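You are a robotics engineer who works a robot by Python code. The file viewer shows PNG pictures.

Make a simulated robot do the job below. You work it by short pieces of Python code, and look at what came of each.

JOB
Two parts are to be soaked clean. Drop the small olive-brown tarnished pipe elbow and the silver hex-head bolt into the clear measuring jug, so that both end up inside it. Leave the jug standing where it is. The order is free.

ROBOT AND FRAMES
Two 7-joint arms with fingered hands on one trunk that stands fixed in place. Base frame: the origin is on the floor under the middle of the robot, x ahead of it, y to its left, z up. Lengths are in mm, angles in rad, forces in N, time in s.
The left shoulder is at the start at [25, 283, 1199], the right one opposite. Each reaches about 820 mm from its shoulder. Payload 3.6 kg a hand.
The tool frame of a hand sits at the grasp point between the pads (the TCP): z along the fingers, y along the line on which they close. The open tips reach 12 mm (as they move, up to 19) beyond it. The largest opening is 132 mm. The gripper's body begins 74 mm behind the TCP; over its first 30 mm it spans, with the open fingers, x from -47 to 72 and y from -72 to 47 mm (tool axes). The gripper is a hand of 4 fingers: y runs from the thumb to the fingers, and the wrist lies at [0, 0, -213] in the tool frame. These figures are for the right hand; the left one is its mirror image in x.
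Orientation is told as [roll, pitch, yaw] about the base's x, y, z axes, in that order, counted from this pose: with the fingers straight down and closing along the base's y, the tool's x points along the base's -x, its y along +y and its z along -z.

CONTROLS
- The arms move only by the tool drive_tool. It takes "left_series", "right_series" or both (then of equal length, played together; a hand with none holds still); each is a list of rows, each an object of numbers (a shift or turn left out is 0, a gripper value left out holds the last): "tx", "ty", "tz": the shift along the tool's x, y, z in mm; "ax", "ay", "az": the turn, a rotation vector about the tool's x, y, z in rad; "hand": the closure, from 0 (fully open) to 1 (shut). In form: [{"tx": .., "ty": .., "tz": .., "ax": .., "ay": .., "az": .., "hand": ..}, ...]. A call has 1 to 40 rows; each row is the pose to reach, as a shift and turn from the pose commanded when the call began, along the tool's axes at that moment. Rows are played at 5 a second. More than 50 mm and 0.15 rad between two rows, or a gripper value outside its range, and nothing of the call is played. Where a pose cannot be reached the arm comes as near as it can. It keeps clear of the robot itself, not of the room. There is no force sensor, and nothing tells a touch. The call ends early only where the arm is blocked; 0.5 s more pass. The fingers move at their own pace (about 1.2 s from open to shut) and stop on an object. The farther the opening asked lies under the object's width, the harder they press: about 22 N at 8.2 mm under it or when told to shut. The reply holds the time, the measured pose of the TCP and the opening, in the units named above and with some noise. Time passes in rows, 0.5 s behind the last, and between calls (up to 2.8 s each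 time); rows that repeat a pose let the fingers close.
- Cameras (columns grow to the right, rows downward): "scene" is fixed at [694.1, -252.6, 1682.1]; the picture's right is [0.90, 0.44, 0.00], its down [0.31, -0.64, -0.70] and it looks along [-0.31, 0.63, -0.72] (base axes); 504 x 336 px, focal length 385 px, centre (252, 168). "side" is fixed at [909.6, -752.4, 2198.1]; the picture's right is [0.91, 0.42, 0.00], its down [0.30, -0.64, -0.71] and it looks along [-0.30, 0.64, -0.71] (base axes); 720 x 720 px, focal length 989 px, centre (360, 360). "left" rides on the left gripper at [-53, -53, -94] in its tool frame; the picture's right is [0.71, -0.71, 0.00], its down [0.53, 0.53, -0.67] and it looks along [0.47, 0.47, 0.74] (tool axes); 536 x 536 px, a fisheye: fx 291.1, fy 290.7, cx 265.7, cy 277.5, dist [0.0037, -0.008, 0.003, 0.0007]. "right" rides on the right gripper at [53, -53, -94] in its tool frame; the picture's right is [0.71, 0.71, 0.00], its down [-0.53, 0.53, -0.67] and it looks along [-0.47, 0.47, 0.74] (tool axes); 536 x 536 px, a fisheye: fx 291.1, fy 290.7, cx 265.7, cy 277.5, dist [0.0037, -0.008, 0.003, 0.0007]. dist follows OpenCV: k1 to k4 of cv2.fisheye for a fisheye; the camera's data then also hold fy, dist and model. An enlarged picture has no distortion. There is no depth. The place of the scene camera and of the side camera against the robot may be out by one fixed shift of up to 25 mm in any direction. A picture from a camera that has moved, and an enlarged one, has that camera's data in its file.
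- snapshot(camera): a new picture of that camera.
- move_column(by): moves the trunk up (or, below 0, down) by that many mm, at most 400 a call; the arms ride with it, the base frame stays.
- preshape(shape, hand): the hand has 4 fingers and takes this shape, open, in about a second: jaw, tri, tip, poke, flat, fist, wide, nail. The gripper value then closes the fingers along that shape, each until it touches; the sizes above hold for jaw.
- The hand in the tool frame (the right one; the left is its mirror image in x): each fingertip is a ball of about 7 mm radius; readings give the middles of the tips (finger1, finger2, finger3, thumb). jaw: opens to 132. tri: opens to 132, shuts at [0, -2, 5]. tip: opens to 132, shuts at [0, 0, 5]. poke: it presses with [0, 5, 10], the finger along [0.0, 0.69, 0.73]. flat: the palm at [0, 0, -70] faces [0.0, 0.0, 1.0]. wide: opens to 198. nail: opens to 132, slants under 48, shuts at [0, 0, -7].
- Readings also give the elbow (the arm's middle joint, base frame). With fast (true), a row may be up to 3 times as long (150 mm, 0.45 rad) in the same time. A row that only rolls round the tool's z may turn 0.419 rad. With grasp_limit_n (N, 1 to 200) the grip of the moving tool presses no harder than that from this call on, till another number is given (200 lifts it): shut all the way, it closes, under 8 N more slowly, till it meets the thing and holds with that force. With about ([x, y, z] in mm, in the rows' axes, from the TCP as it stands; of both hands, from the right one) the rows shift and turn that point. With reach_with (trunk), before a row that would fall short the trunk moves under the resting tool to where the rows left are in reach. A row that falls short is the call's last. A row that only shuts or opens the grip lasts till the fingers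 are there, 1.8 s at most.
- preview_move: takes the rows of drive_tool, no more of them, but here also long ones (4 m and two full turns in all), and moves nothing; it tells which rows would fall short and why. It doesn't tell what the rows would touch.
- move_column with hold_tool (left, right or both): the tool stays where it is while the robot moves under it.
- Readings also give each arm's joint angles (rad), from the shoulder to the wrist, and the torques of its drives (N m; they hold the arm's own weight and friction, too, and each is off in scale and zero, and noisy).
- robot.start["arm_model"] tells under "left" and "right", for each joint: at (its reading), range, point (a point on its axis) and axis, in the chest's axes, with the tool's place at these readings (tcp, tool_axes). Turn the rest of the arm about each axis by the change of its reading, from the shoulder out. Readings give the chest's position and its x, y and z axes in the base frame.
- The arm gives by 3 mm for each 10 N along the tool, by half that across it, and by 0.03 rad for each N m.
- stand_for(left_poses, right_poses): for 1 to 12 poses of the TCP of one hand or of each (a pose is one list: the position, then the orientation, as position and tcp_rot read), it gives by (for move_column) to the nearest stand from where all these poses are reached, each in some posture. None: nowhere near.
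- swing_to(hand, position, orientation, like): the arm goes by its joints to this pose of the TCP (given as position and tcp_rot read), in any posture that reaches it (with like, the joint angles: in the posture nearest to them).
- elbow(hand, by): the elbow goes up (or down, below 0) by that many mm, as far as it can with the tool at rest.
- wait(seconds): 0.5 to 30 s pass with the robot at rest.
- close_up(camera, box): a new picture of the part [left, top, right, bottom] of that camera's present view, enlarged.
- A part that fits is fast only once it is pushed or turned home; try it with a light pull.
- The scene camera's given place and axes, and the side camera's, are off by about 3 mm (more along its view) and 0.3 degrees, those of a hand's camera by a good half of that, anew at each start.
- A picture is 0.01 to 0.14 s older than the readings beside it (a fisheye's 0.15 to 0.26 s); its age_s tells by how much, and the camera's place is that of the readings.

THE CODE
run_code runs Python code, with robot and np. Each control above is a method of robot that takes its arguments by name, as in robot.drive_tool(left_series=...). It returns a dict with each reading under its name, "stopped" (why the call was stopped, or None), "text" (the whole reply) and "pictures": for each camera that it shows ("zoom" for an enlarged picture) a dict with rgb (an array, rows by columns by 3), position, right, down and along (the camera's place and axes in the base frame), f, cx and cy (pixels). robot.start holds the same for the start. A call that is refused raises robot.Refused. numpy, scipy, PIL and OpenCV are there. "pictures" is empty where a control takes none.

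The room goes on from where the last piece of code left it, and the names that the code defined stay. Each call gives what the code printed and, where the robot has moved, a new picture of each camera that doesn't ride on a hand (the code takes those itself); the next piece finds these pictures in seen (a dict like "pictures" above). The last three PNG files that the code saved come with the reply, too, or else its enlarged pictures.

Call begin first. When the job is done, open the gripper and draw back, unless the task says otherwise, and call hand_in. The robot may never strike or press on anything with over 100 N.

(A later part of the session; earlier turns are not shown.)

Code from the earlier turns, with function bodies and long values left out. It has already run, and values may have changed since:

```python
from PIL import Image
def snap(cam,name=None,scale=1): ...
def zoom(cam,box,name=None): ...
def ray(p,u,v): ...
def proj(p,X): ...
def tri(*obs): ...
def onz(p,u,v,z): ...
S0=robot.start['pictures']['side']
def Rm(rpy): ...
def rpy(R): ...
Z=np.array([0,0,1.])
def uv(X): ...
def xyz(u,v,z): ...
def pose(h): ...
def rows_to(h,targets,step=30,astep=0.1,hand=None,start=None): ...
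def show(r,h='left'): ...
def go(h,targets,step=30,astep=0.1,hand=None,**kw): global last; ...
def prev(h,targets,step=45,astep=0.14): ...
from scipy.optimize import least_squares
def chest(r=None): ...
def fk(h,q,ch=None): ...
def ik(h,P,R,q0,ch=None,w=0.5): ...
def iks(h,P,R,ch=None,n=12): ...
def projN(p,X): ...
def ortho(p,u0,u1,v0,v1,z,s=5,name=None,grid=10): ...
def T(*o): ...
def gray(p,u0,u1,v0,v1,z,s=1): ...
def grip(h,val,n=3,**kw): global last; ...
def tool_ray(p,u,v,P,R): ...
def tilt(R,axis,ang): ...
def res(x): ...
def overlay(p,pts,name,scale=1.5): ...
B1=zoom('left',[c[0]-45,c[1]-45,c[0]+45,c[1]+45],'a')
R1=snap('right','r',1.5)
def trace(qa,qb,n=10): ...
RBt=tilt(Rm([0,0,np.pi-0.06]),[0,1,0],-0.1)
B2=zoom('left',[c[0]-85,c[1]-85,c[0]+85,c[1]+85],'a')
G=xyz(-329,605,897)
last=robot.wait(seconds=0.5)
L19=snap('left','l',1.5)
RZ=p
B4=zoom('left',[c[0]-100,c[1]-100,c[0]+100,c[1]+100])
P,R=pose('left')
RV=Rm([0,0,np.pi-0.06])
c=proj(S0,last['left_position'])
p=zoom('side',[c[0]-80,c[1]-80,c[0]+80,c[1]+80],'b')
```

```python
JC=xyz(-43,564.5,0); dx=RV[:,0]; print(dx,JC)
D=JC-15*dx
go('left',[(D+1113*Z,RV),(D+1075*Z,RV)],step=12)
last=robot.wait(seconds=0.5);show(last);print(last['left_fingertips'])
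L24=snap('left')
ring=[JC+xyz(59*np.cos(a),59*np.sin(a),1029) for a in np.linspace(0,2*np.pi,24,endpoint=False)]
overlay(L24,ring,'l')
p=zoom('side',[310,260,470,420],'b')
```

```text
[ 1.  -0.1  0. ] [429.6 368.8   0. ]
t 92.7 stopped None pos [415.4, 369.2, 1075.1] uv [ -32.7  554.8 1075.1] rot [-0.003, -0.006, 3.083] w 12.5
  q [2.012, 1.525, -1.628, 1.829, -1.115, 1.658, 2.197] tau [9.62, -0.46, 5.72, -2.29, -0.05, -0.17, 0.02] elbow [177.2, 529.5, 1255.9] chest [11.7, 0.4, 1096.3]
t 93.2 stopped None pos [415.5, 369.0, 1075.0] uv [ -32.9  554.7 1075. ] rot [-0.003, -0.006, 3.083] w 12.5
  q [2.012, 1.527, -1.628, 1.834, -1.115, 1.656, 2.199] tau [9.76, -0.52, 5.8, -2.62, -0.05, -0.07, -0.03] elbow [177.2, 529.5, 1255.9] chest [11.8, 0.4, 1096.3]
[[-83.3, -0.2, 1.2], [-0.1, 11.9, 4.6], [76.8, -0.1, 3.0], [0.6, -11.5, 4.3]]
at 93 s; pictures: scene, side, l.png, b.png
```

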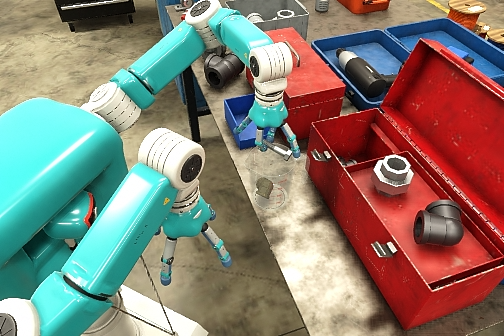

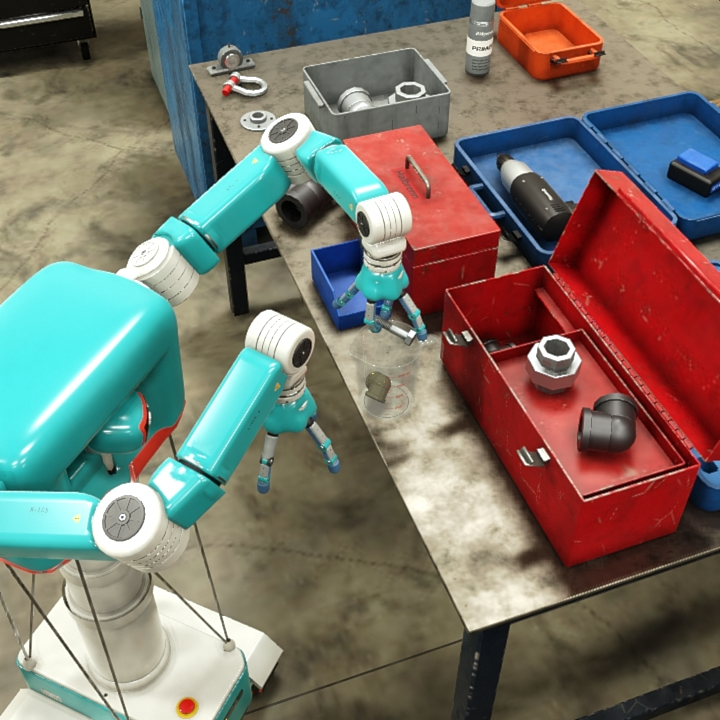

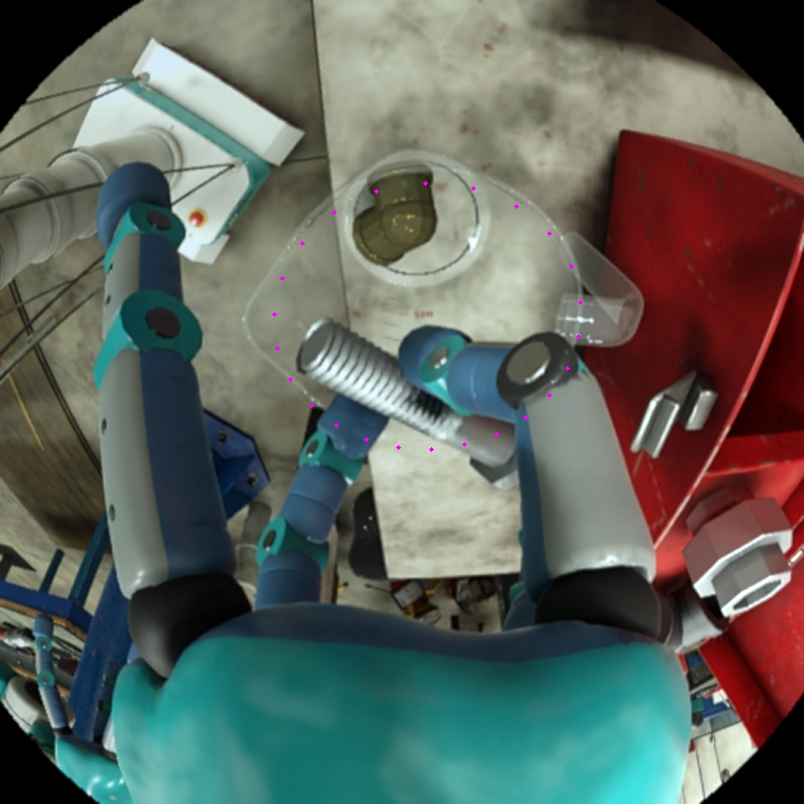

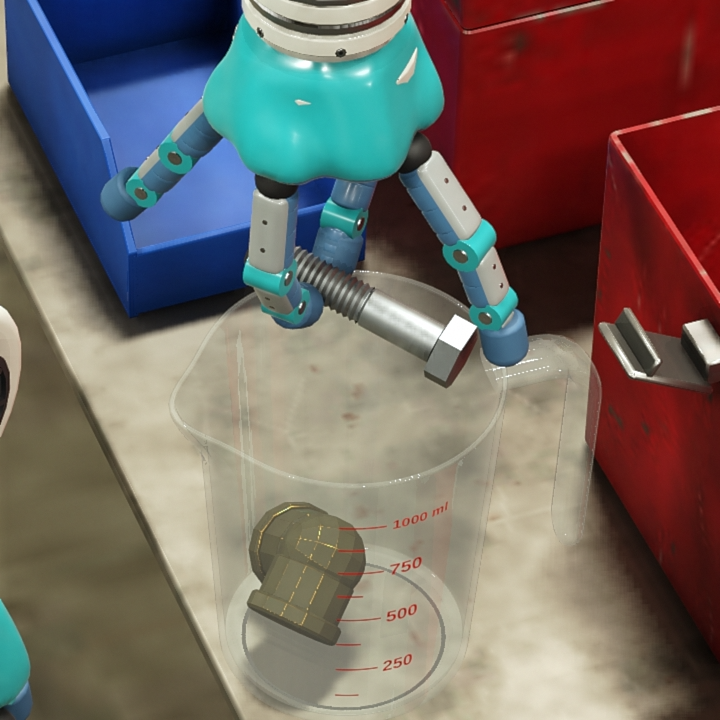

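```python
print('bottom',uv(onz(L24,416/1.5,219/1.5,885)))
pts=np.array([uv(onz(L24,u/1.5-.17,v/1.5-.17,1029))[:2] for u,v in [(333,197),(365,176),(425,168),(490,184),(540,216),(568,255),(578,300),(318,403)]])
s=least_squares(lambda x:np.hypot(*(pts-x[:2]).T)-x[2],[-43,565,59]);print(s.x,s.fun)
JC=xyz(-40.5,565,0);D=JC-16*dx
go('left',[(D+1047*Z,RV)],step=7)
last=robot.wait(seconds=0.5);show(last);print(last['left_fingertips'])
L25=snap('left')
ring=[JC+xyz(59*np.cos(a),59*np.sin(a),1029) for a in np.linspace(0,2*np.pi,24,endpoint=False)]
overlay(L25,ring,'l')
p=zoom('side',[310,260,470,420],'b')
```

```text
bottom [-37.  564.1 885. ]
[-37.1 563.1  57.9] [-0.3  1.1  0.1 -1.  -0.4  0.2  0.4 -0.2]
t 94.6 stopped None pos [411.9, 371.3, 1046.2] uv [ -28.7  553.8 1046.2] rot [0.004, 0.002, 3.082] w 12.5
  q [1.962, 1.557, -1.641, 1.895, -1.154, 1.587, 2.208] tau [9.32, -0.04, 5.94, -2.21, -0.05, -0.16, 0.01] elbow [173.3, 532.8, 1244.1] chest [11.8, 0.4, 1096.3]
t 95.1 stopped None pos [412.5, 371.8, 1047.8] uv [ -28.8  554.6 1047.8] rot [0.004, 0.002, 3.082] w 12.5
  q [1.96, 1.557, -1.641, 1.899, -1.154, 1.585, 2.21] tau [9.43, -0.38, 5.88, -2.45, -0.03, -0.09, -0.03] elbow [173.3, 532.8, 1244.1] chest [11.8, 0.4, 1096.3]
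[[-83.3, -0.2, 1.2], [-0.1, 11.9, 4.6], [76.8, -0.1, 3.0], [0.6, -11.5, 4.3]]
at 95 s; pictures: scene, side, l.png, b.png
```

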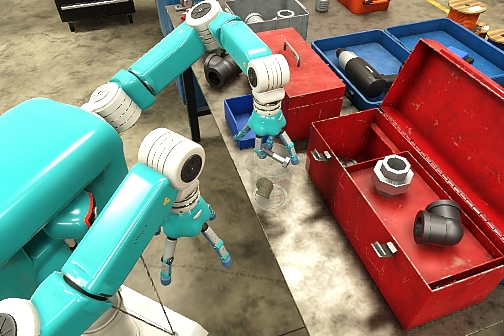

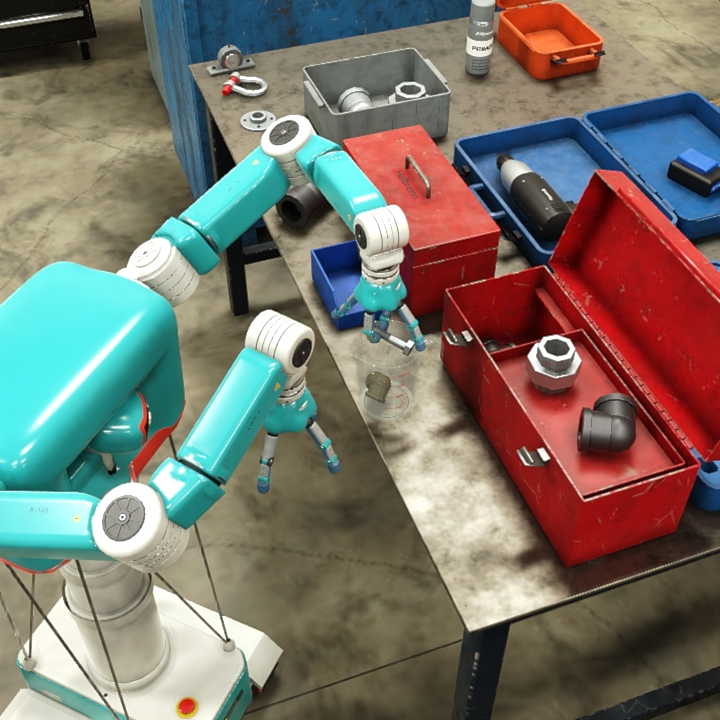

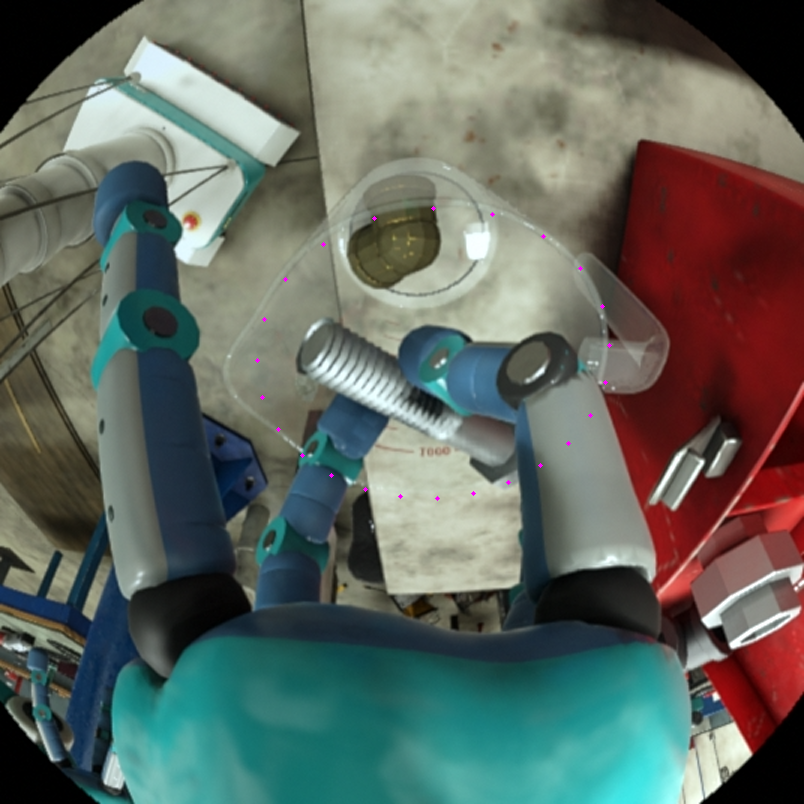

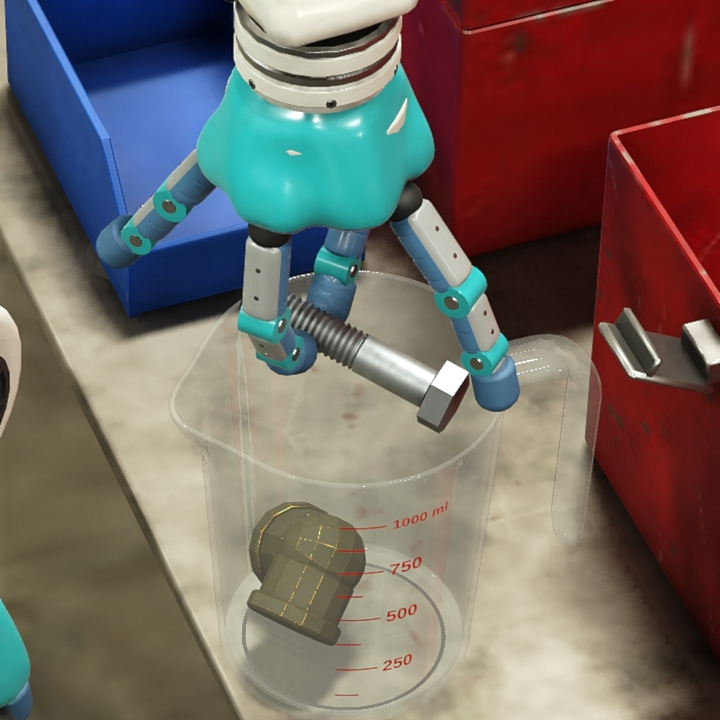

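```python
P,R=pose('left')
go('left',[(P-3*dx-1*Z,R)],step=3)
last=robot.drive_tool(left_series=[{'hand':0.85}]*2+[{'hand':0.72}]*5);show(last)
L26=snap('left','l',1.5)
p=zoom('side',[310,280,470,440],'b')
```

```text
t 95.7 stopped None pos [409.3, 372.9, 1046.3] uv [ -25.7  553.1 1046.3] rot [0.004, 0.002, 3.082] w 12.5
  q [1.96, 1.564, -1.641, 1.908, -1.155, 1.583, 2.211] tau [9.0, -0.13, 5.93, -2.24, -0.08, -0.18, 0.02] elbow [168.0, 536.3, 1246.6] chest [11.7, 0.4, 1096.3]
t 98.2 stopped None pos [408.9, 373.4, 1046.4] uv [ -25.1  553.2 1046.4] rot [0.004, 0.004, 3.082] w 37.3
  q [1.96, 1.566, -1.641, 1.909, -1.155, 1.583, 2.211] tau [8.93, -0.75, 5.39, -2.2, -0.04, -0.06, 0.0] elbow [168.0, 536.3, 1246.6] chest [11.6, 0.4, 1096.3]
at 98 s; pictures: scene, side, l.png, b.png
```

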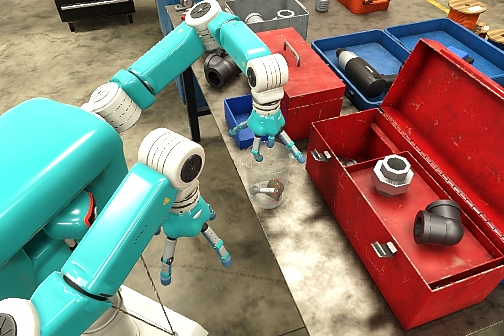

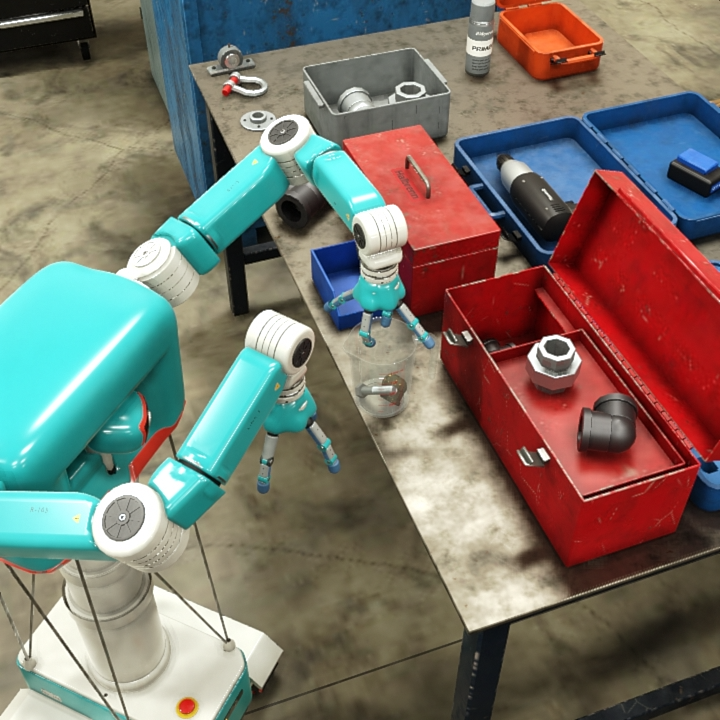

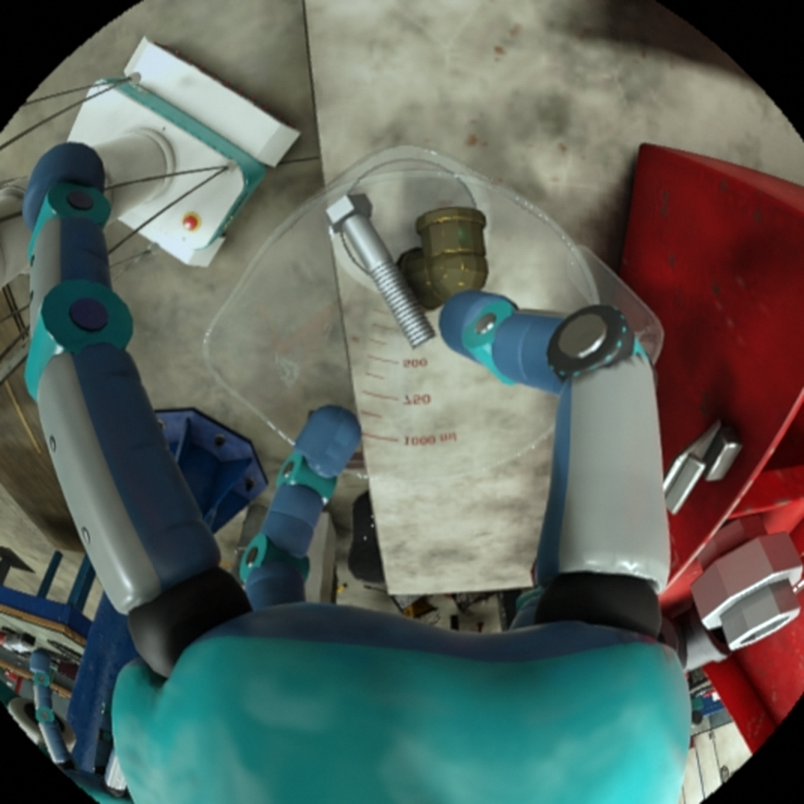

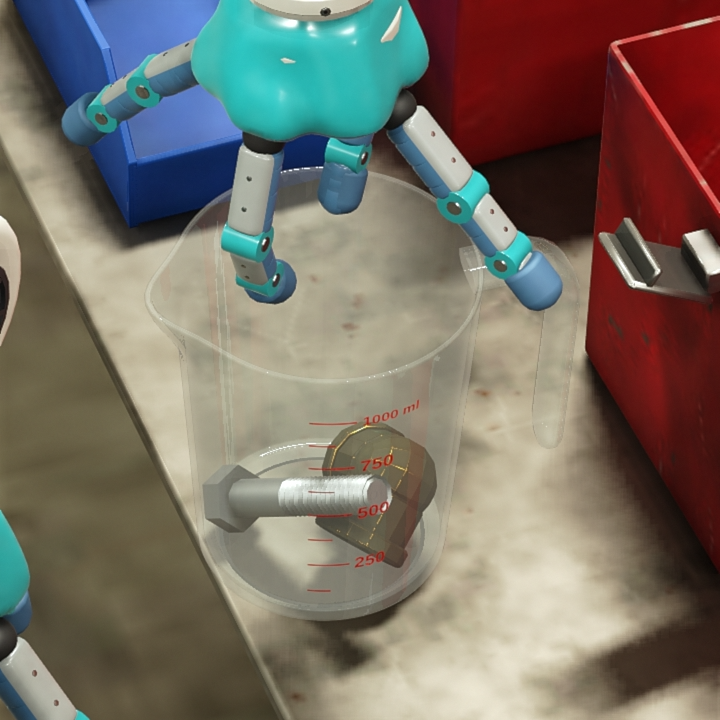

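```python
P,R=pose('left')
go('left',[(P+[0,0,75],R)],step=15)
last=robot.preshape(shape='jaw',hand='left')
go('left',[(xyz(-20,560,1135),R)],step=15)
L27=snap('left')
c=proj(L27,xyz(-33,560,930));J2=zoom('left',[c[0]-100,max(0,c[1]-100),c[0]+100,c[1]+100])
ortho(J2,-110,50,480,660,884,s=4,name='c')
go('left',[(np.array([330,330,1170.]),R)],step=25)
A1=zoom('side',[330,300,470,440])
last=robot.wait(seconds=5);show(last);show(last,'right')
A2=zoom('side',[330,300,470,440],'a')
d=np.abs(A1['rgb'].astype(int)-A2['rgb'].astype(int)).mean(2);print('change',d.mean(),(d>30).mean())
Image.fromarray(np.hstack([S0['rgb'],snap('side')['rgb']])).save('b.png')
```

```text
t 99.7 stopped None pos [408.0, 372.6, 1122.9] uv [ -25.   552.  1122.9] rot [0.004, 0.004, 3.082] w 37.3
  q [2.096, 1.531, -1.604, 1.766, -1.072, 1.765, 2.178] tau [9.23, -2.09, 5.25, -2.62, 0.02, 0.01, -0.02] elbow [171.2, 525.3, 1266.7] chest [11.9, 1.1, 1097.6]
t 101.4 stopped None pos [411.6, 381.0, 1134.1] uv [ -21.6  560.5 1134.1] rot [0.004, 0.004, 3.082] w 131.6
  q [2.105, 1.529, -1.595, 1.717, -1.072, 1.799, 2.145] tau [9.16, -1.37, 5.09, -2.38, -0.08, -0.04, -0.02] elbow [169.2, 527.1, 1267.8] chest [11.9, 1.1, 1097.6]
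t 103.0 stopped None pos [330.9, 331.6, 1171.6] uv [   0.5  468.5 1171.6] rot [0.004, 0.004, 3.082] w 131.6
  q [2.238, 1.585, -1.492, 1.953, -0.897, 1.876, 2.421] tau [6.88, -3.5, 4.32, -3.23, 0.02, -0.02, -0.08] elbow [144.6, 528.4, 1283.2] chest [12.0, 1.1, 1097.6]
t 108.0 stopped None pos [331.0, 331.7, 1171.5] uv [   0.5  468.6 1171.5] rot [0.004, 0.004, 3.082] w 131.6
  q [2.238, 1.585, -1.492, 1.953, -0.899, 1.876, 2.419] tau [6.96, -2.96, 4.31, -2.87, -0.03, -0.06, -0.02] elbow [144.6, 528.4, 1283.2] chest [11.9, 1.1, 1097.6]
t 108.0 stopped None pos [417.2, 32.1, 1104.2] uv [-272.3  317.7 1104.2] rot [0.001, 0.001, 0.0] w 131.7
  q [1.834, 0.288, -0.859, 1.276, 1.658, -2.011, -0.143] tau [13.9, 5.06, 4.89, 0.51, -0.01, 0.03, -0.02] elbow [349.5, -222.5, 1194.0] chest [11.9, 1.1, 1097.6]
change 0.8307626028806584 0.0
at 108 s; pictures: scene, side, c.png, a.png, b.png
```

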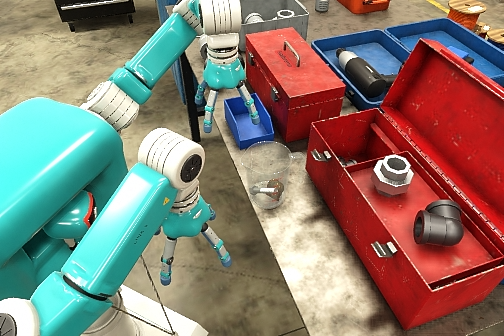

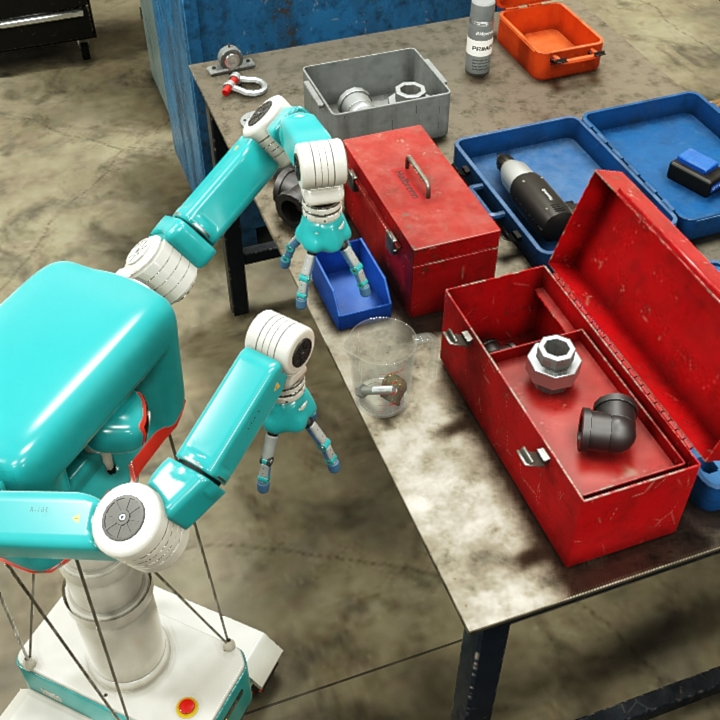

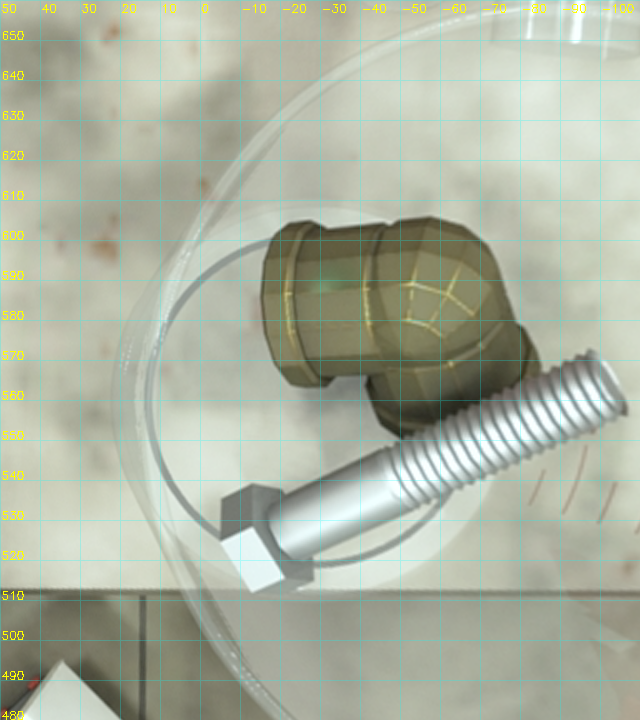

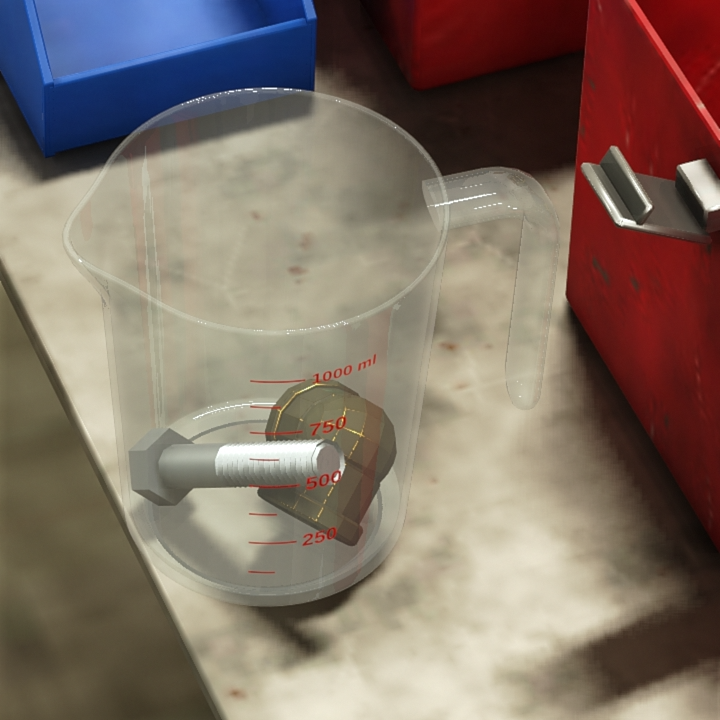

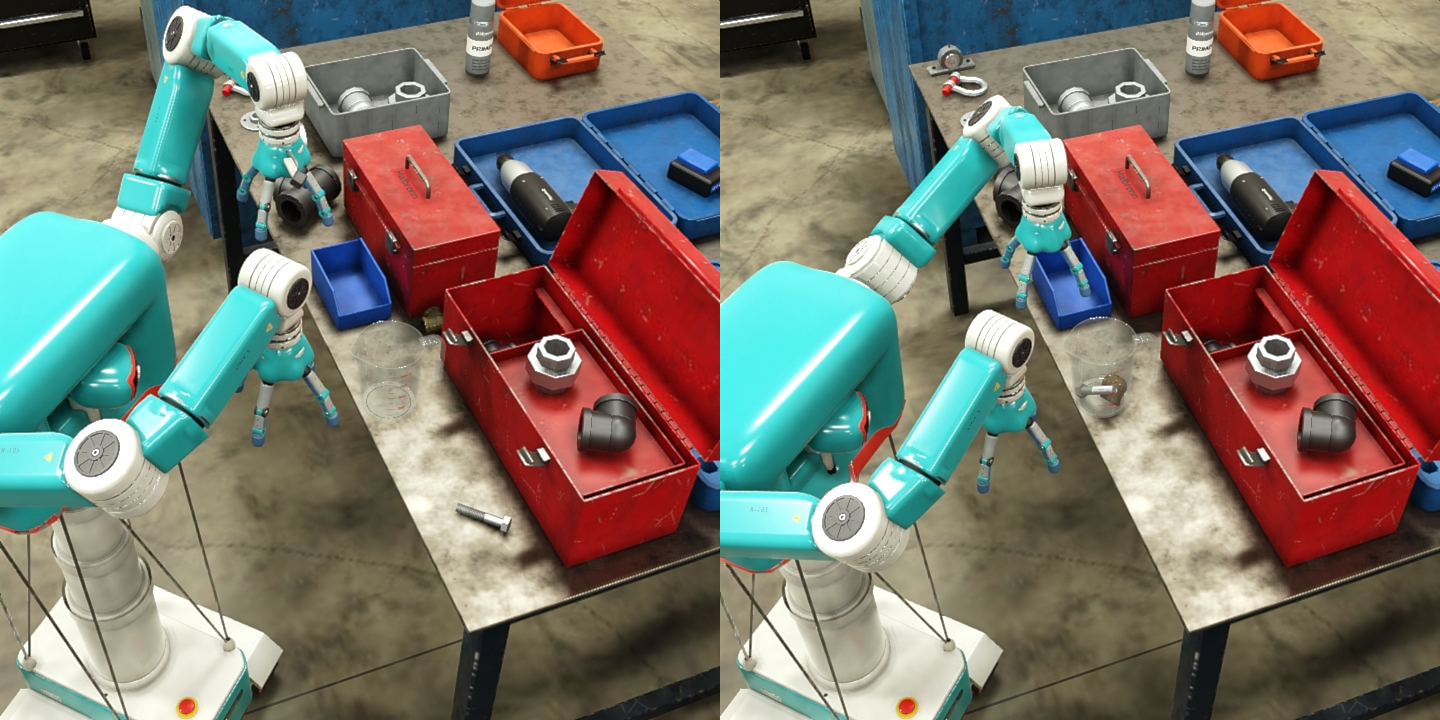

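Request:
hand_in()

```text
Handed in.
```

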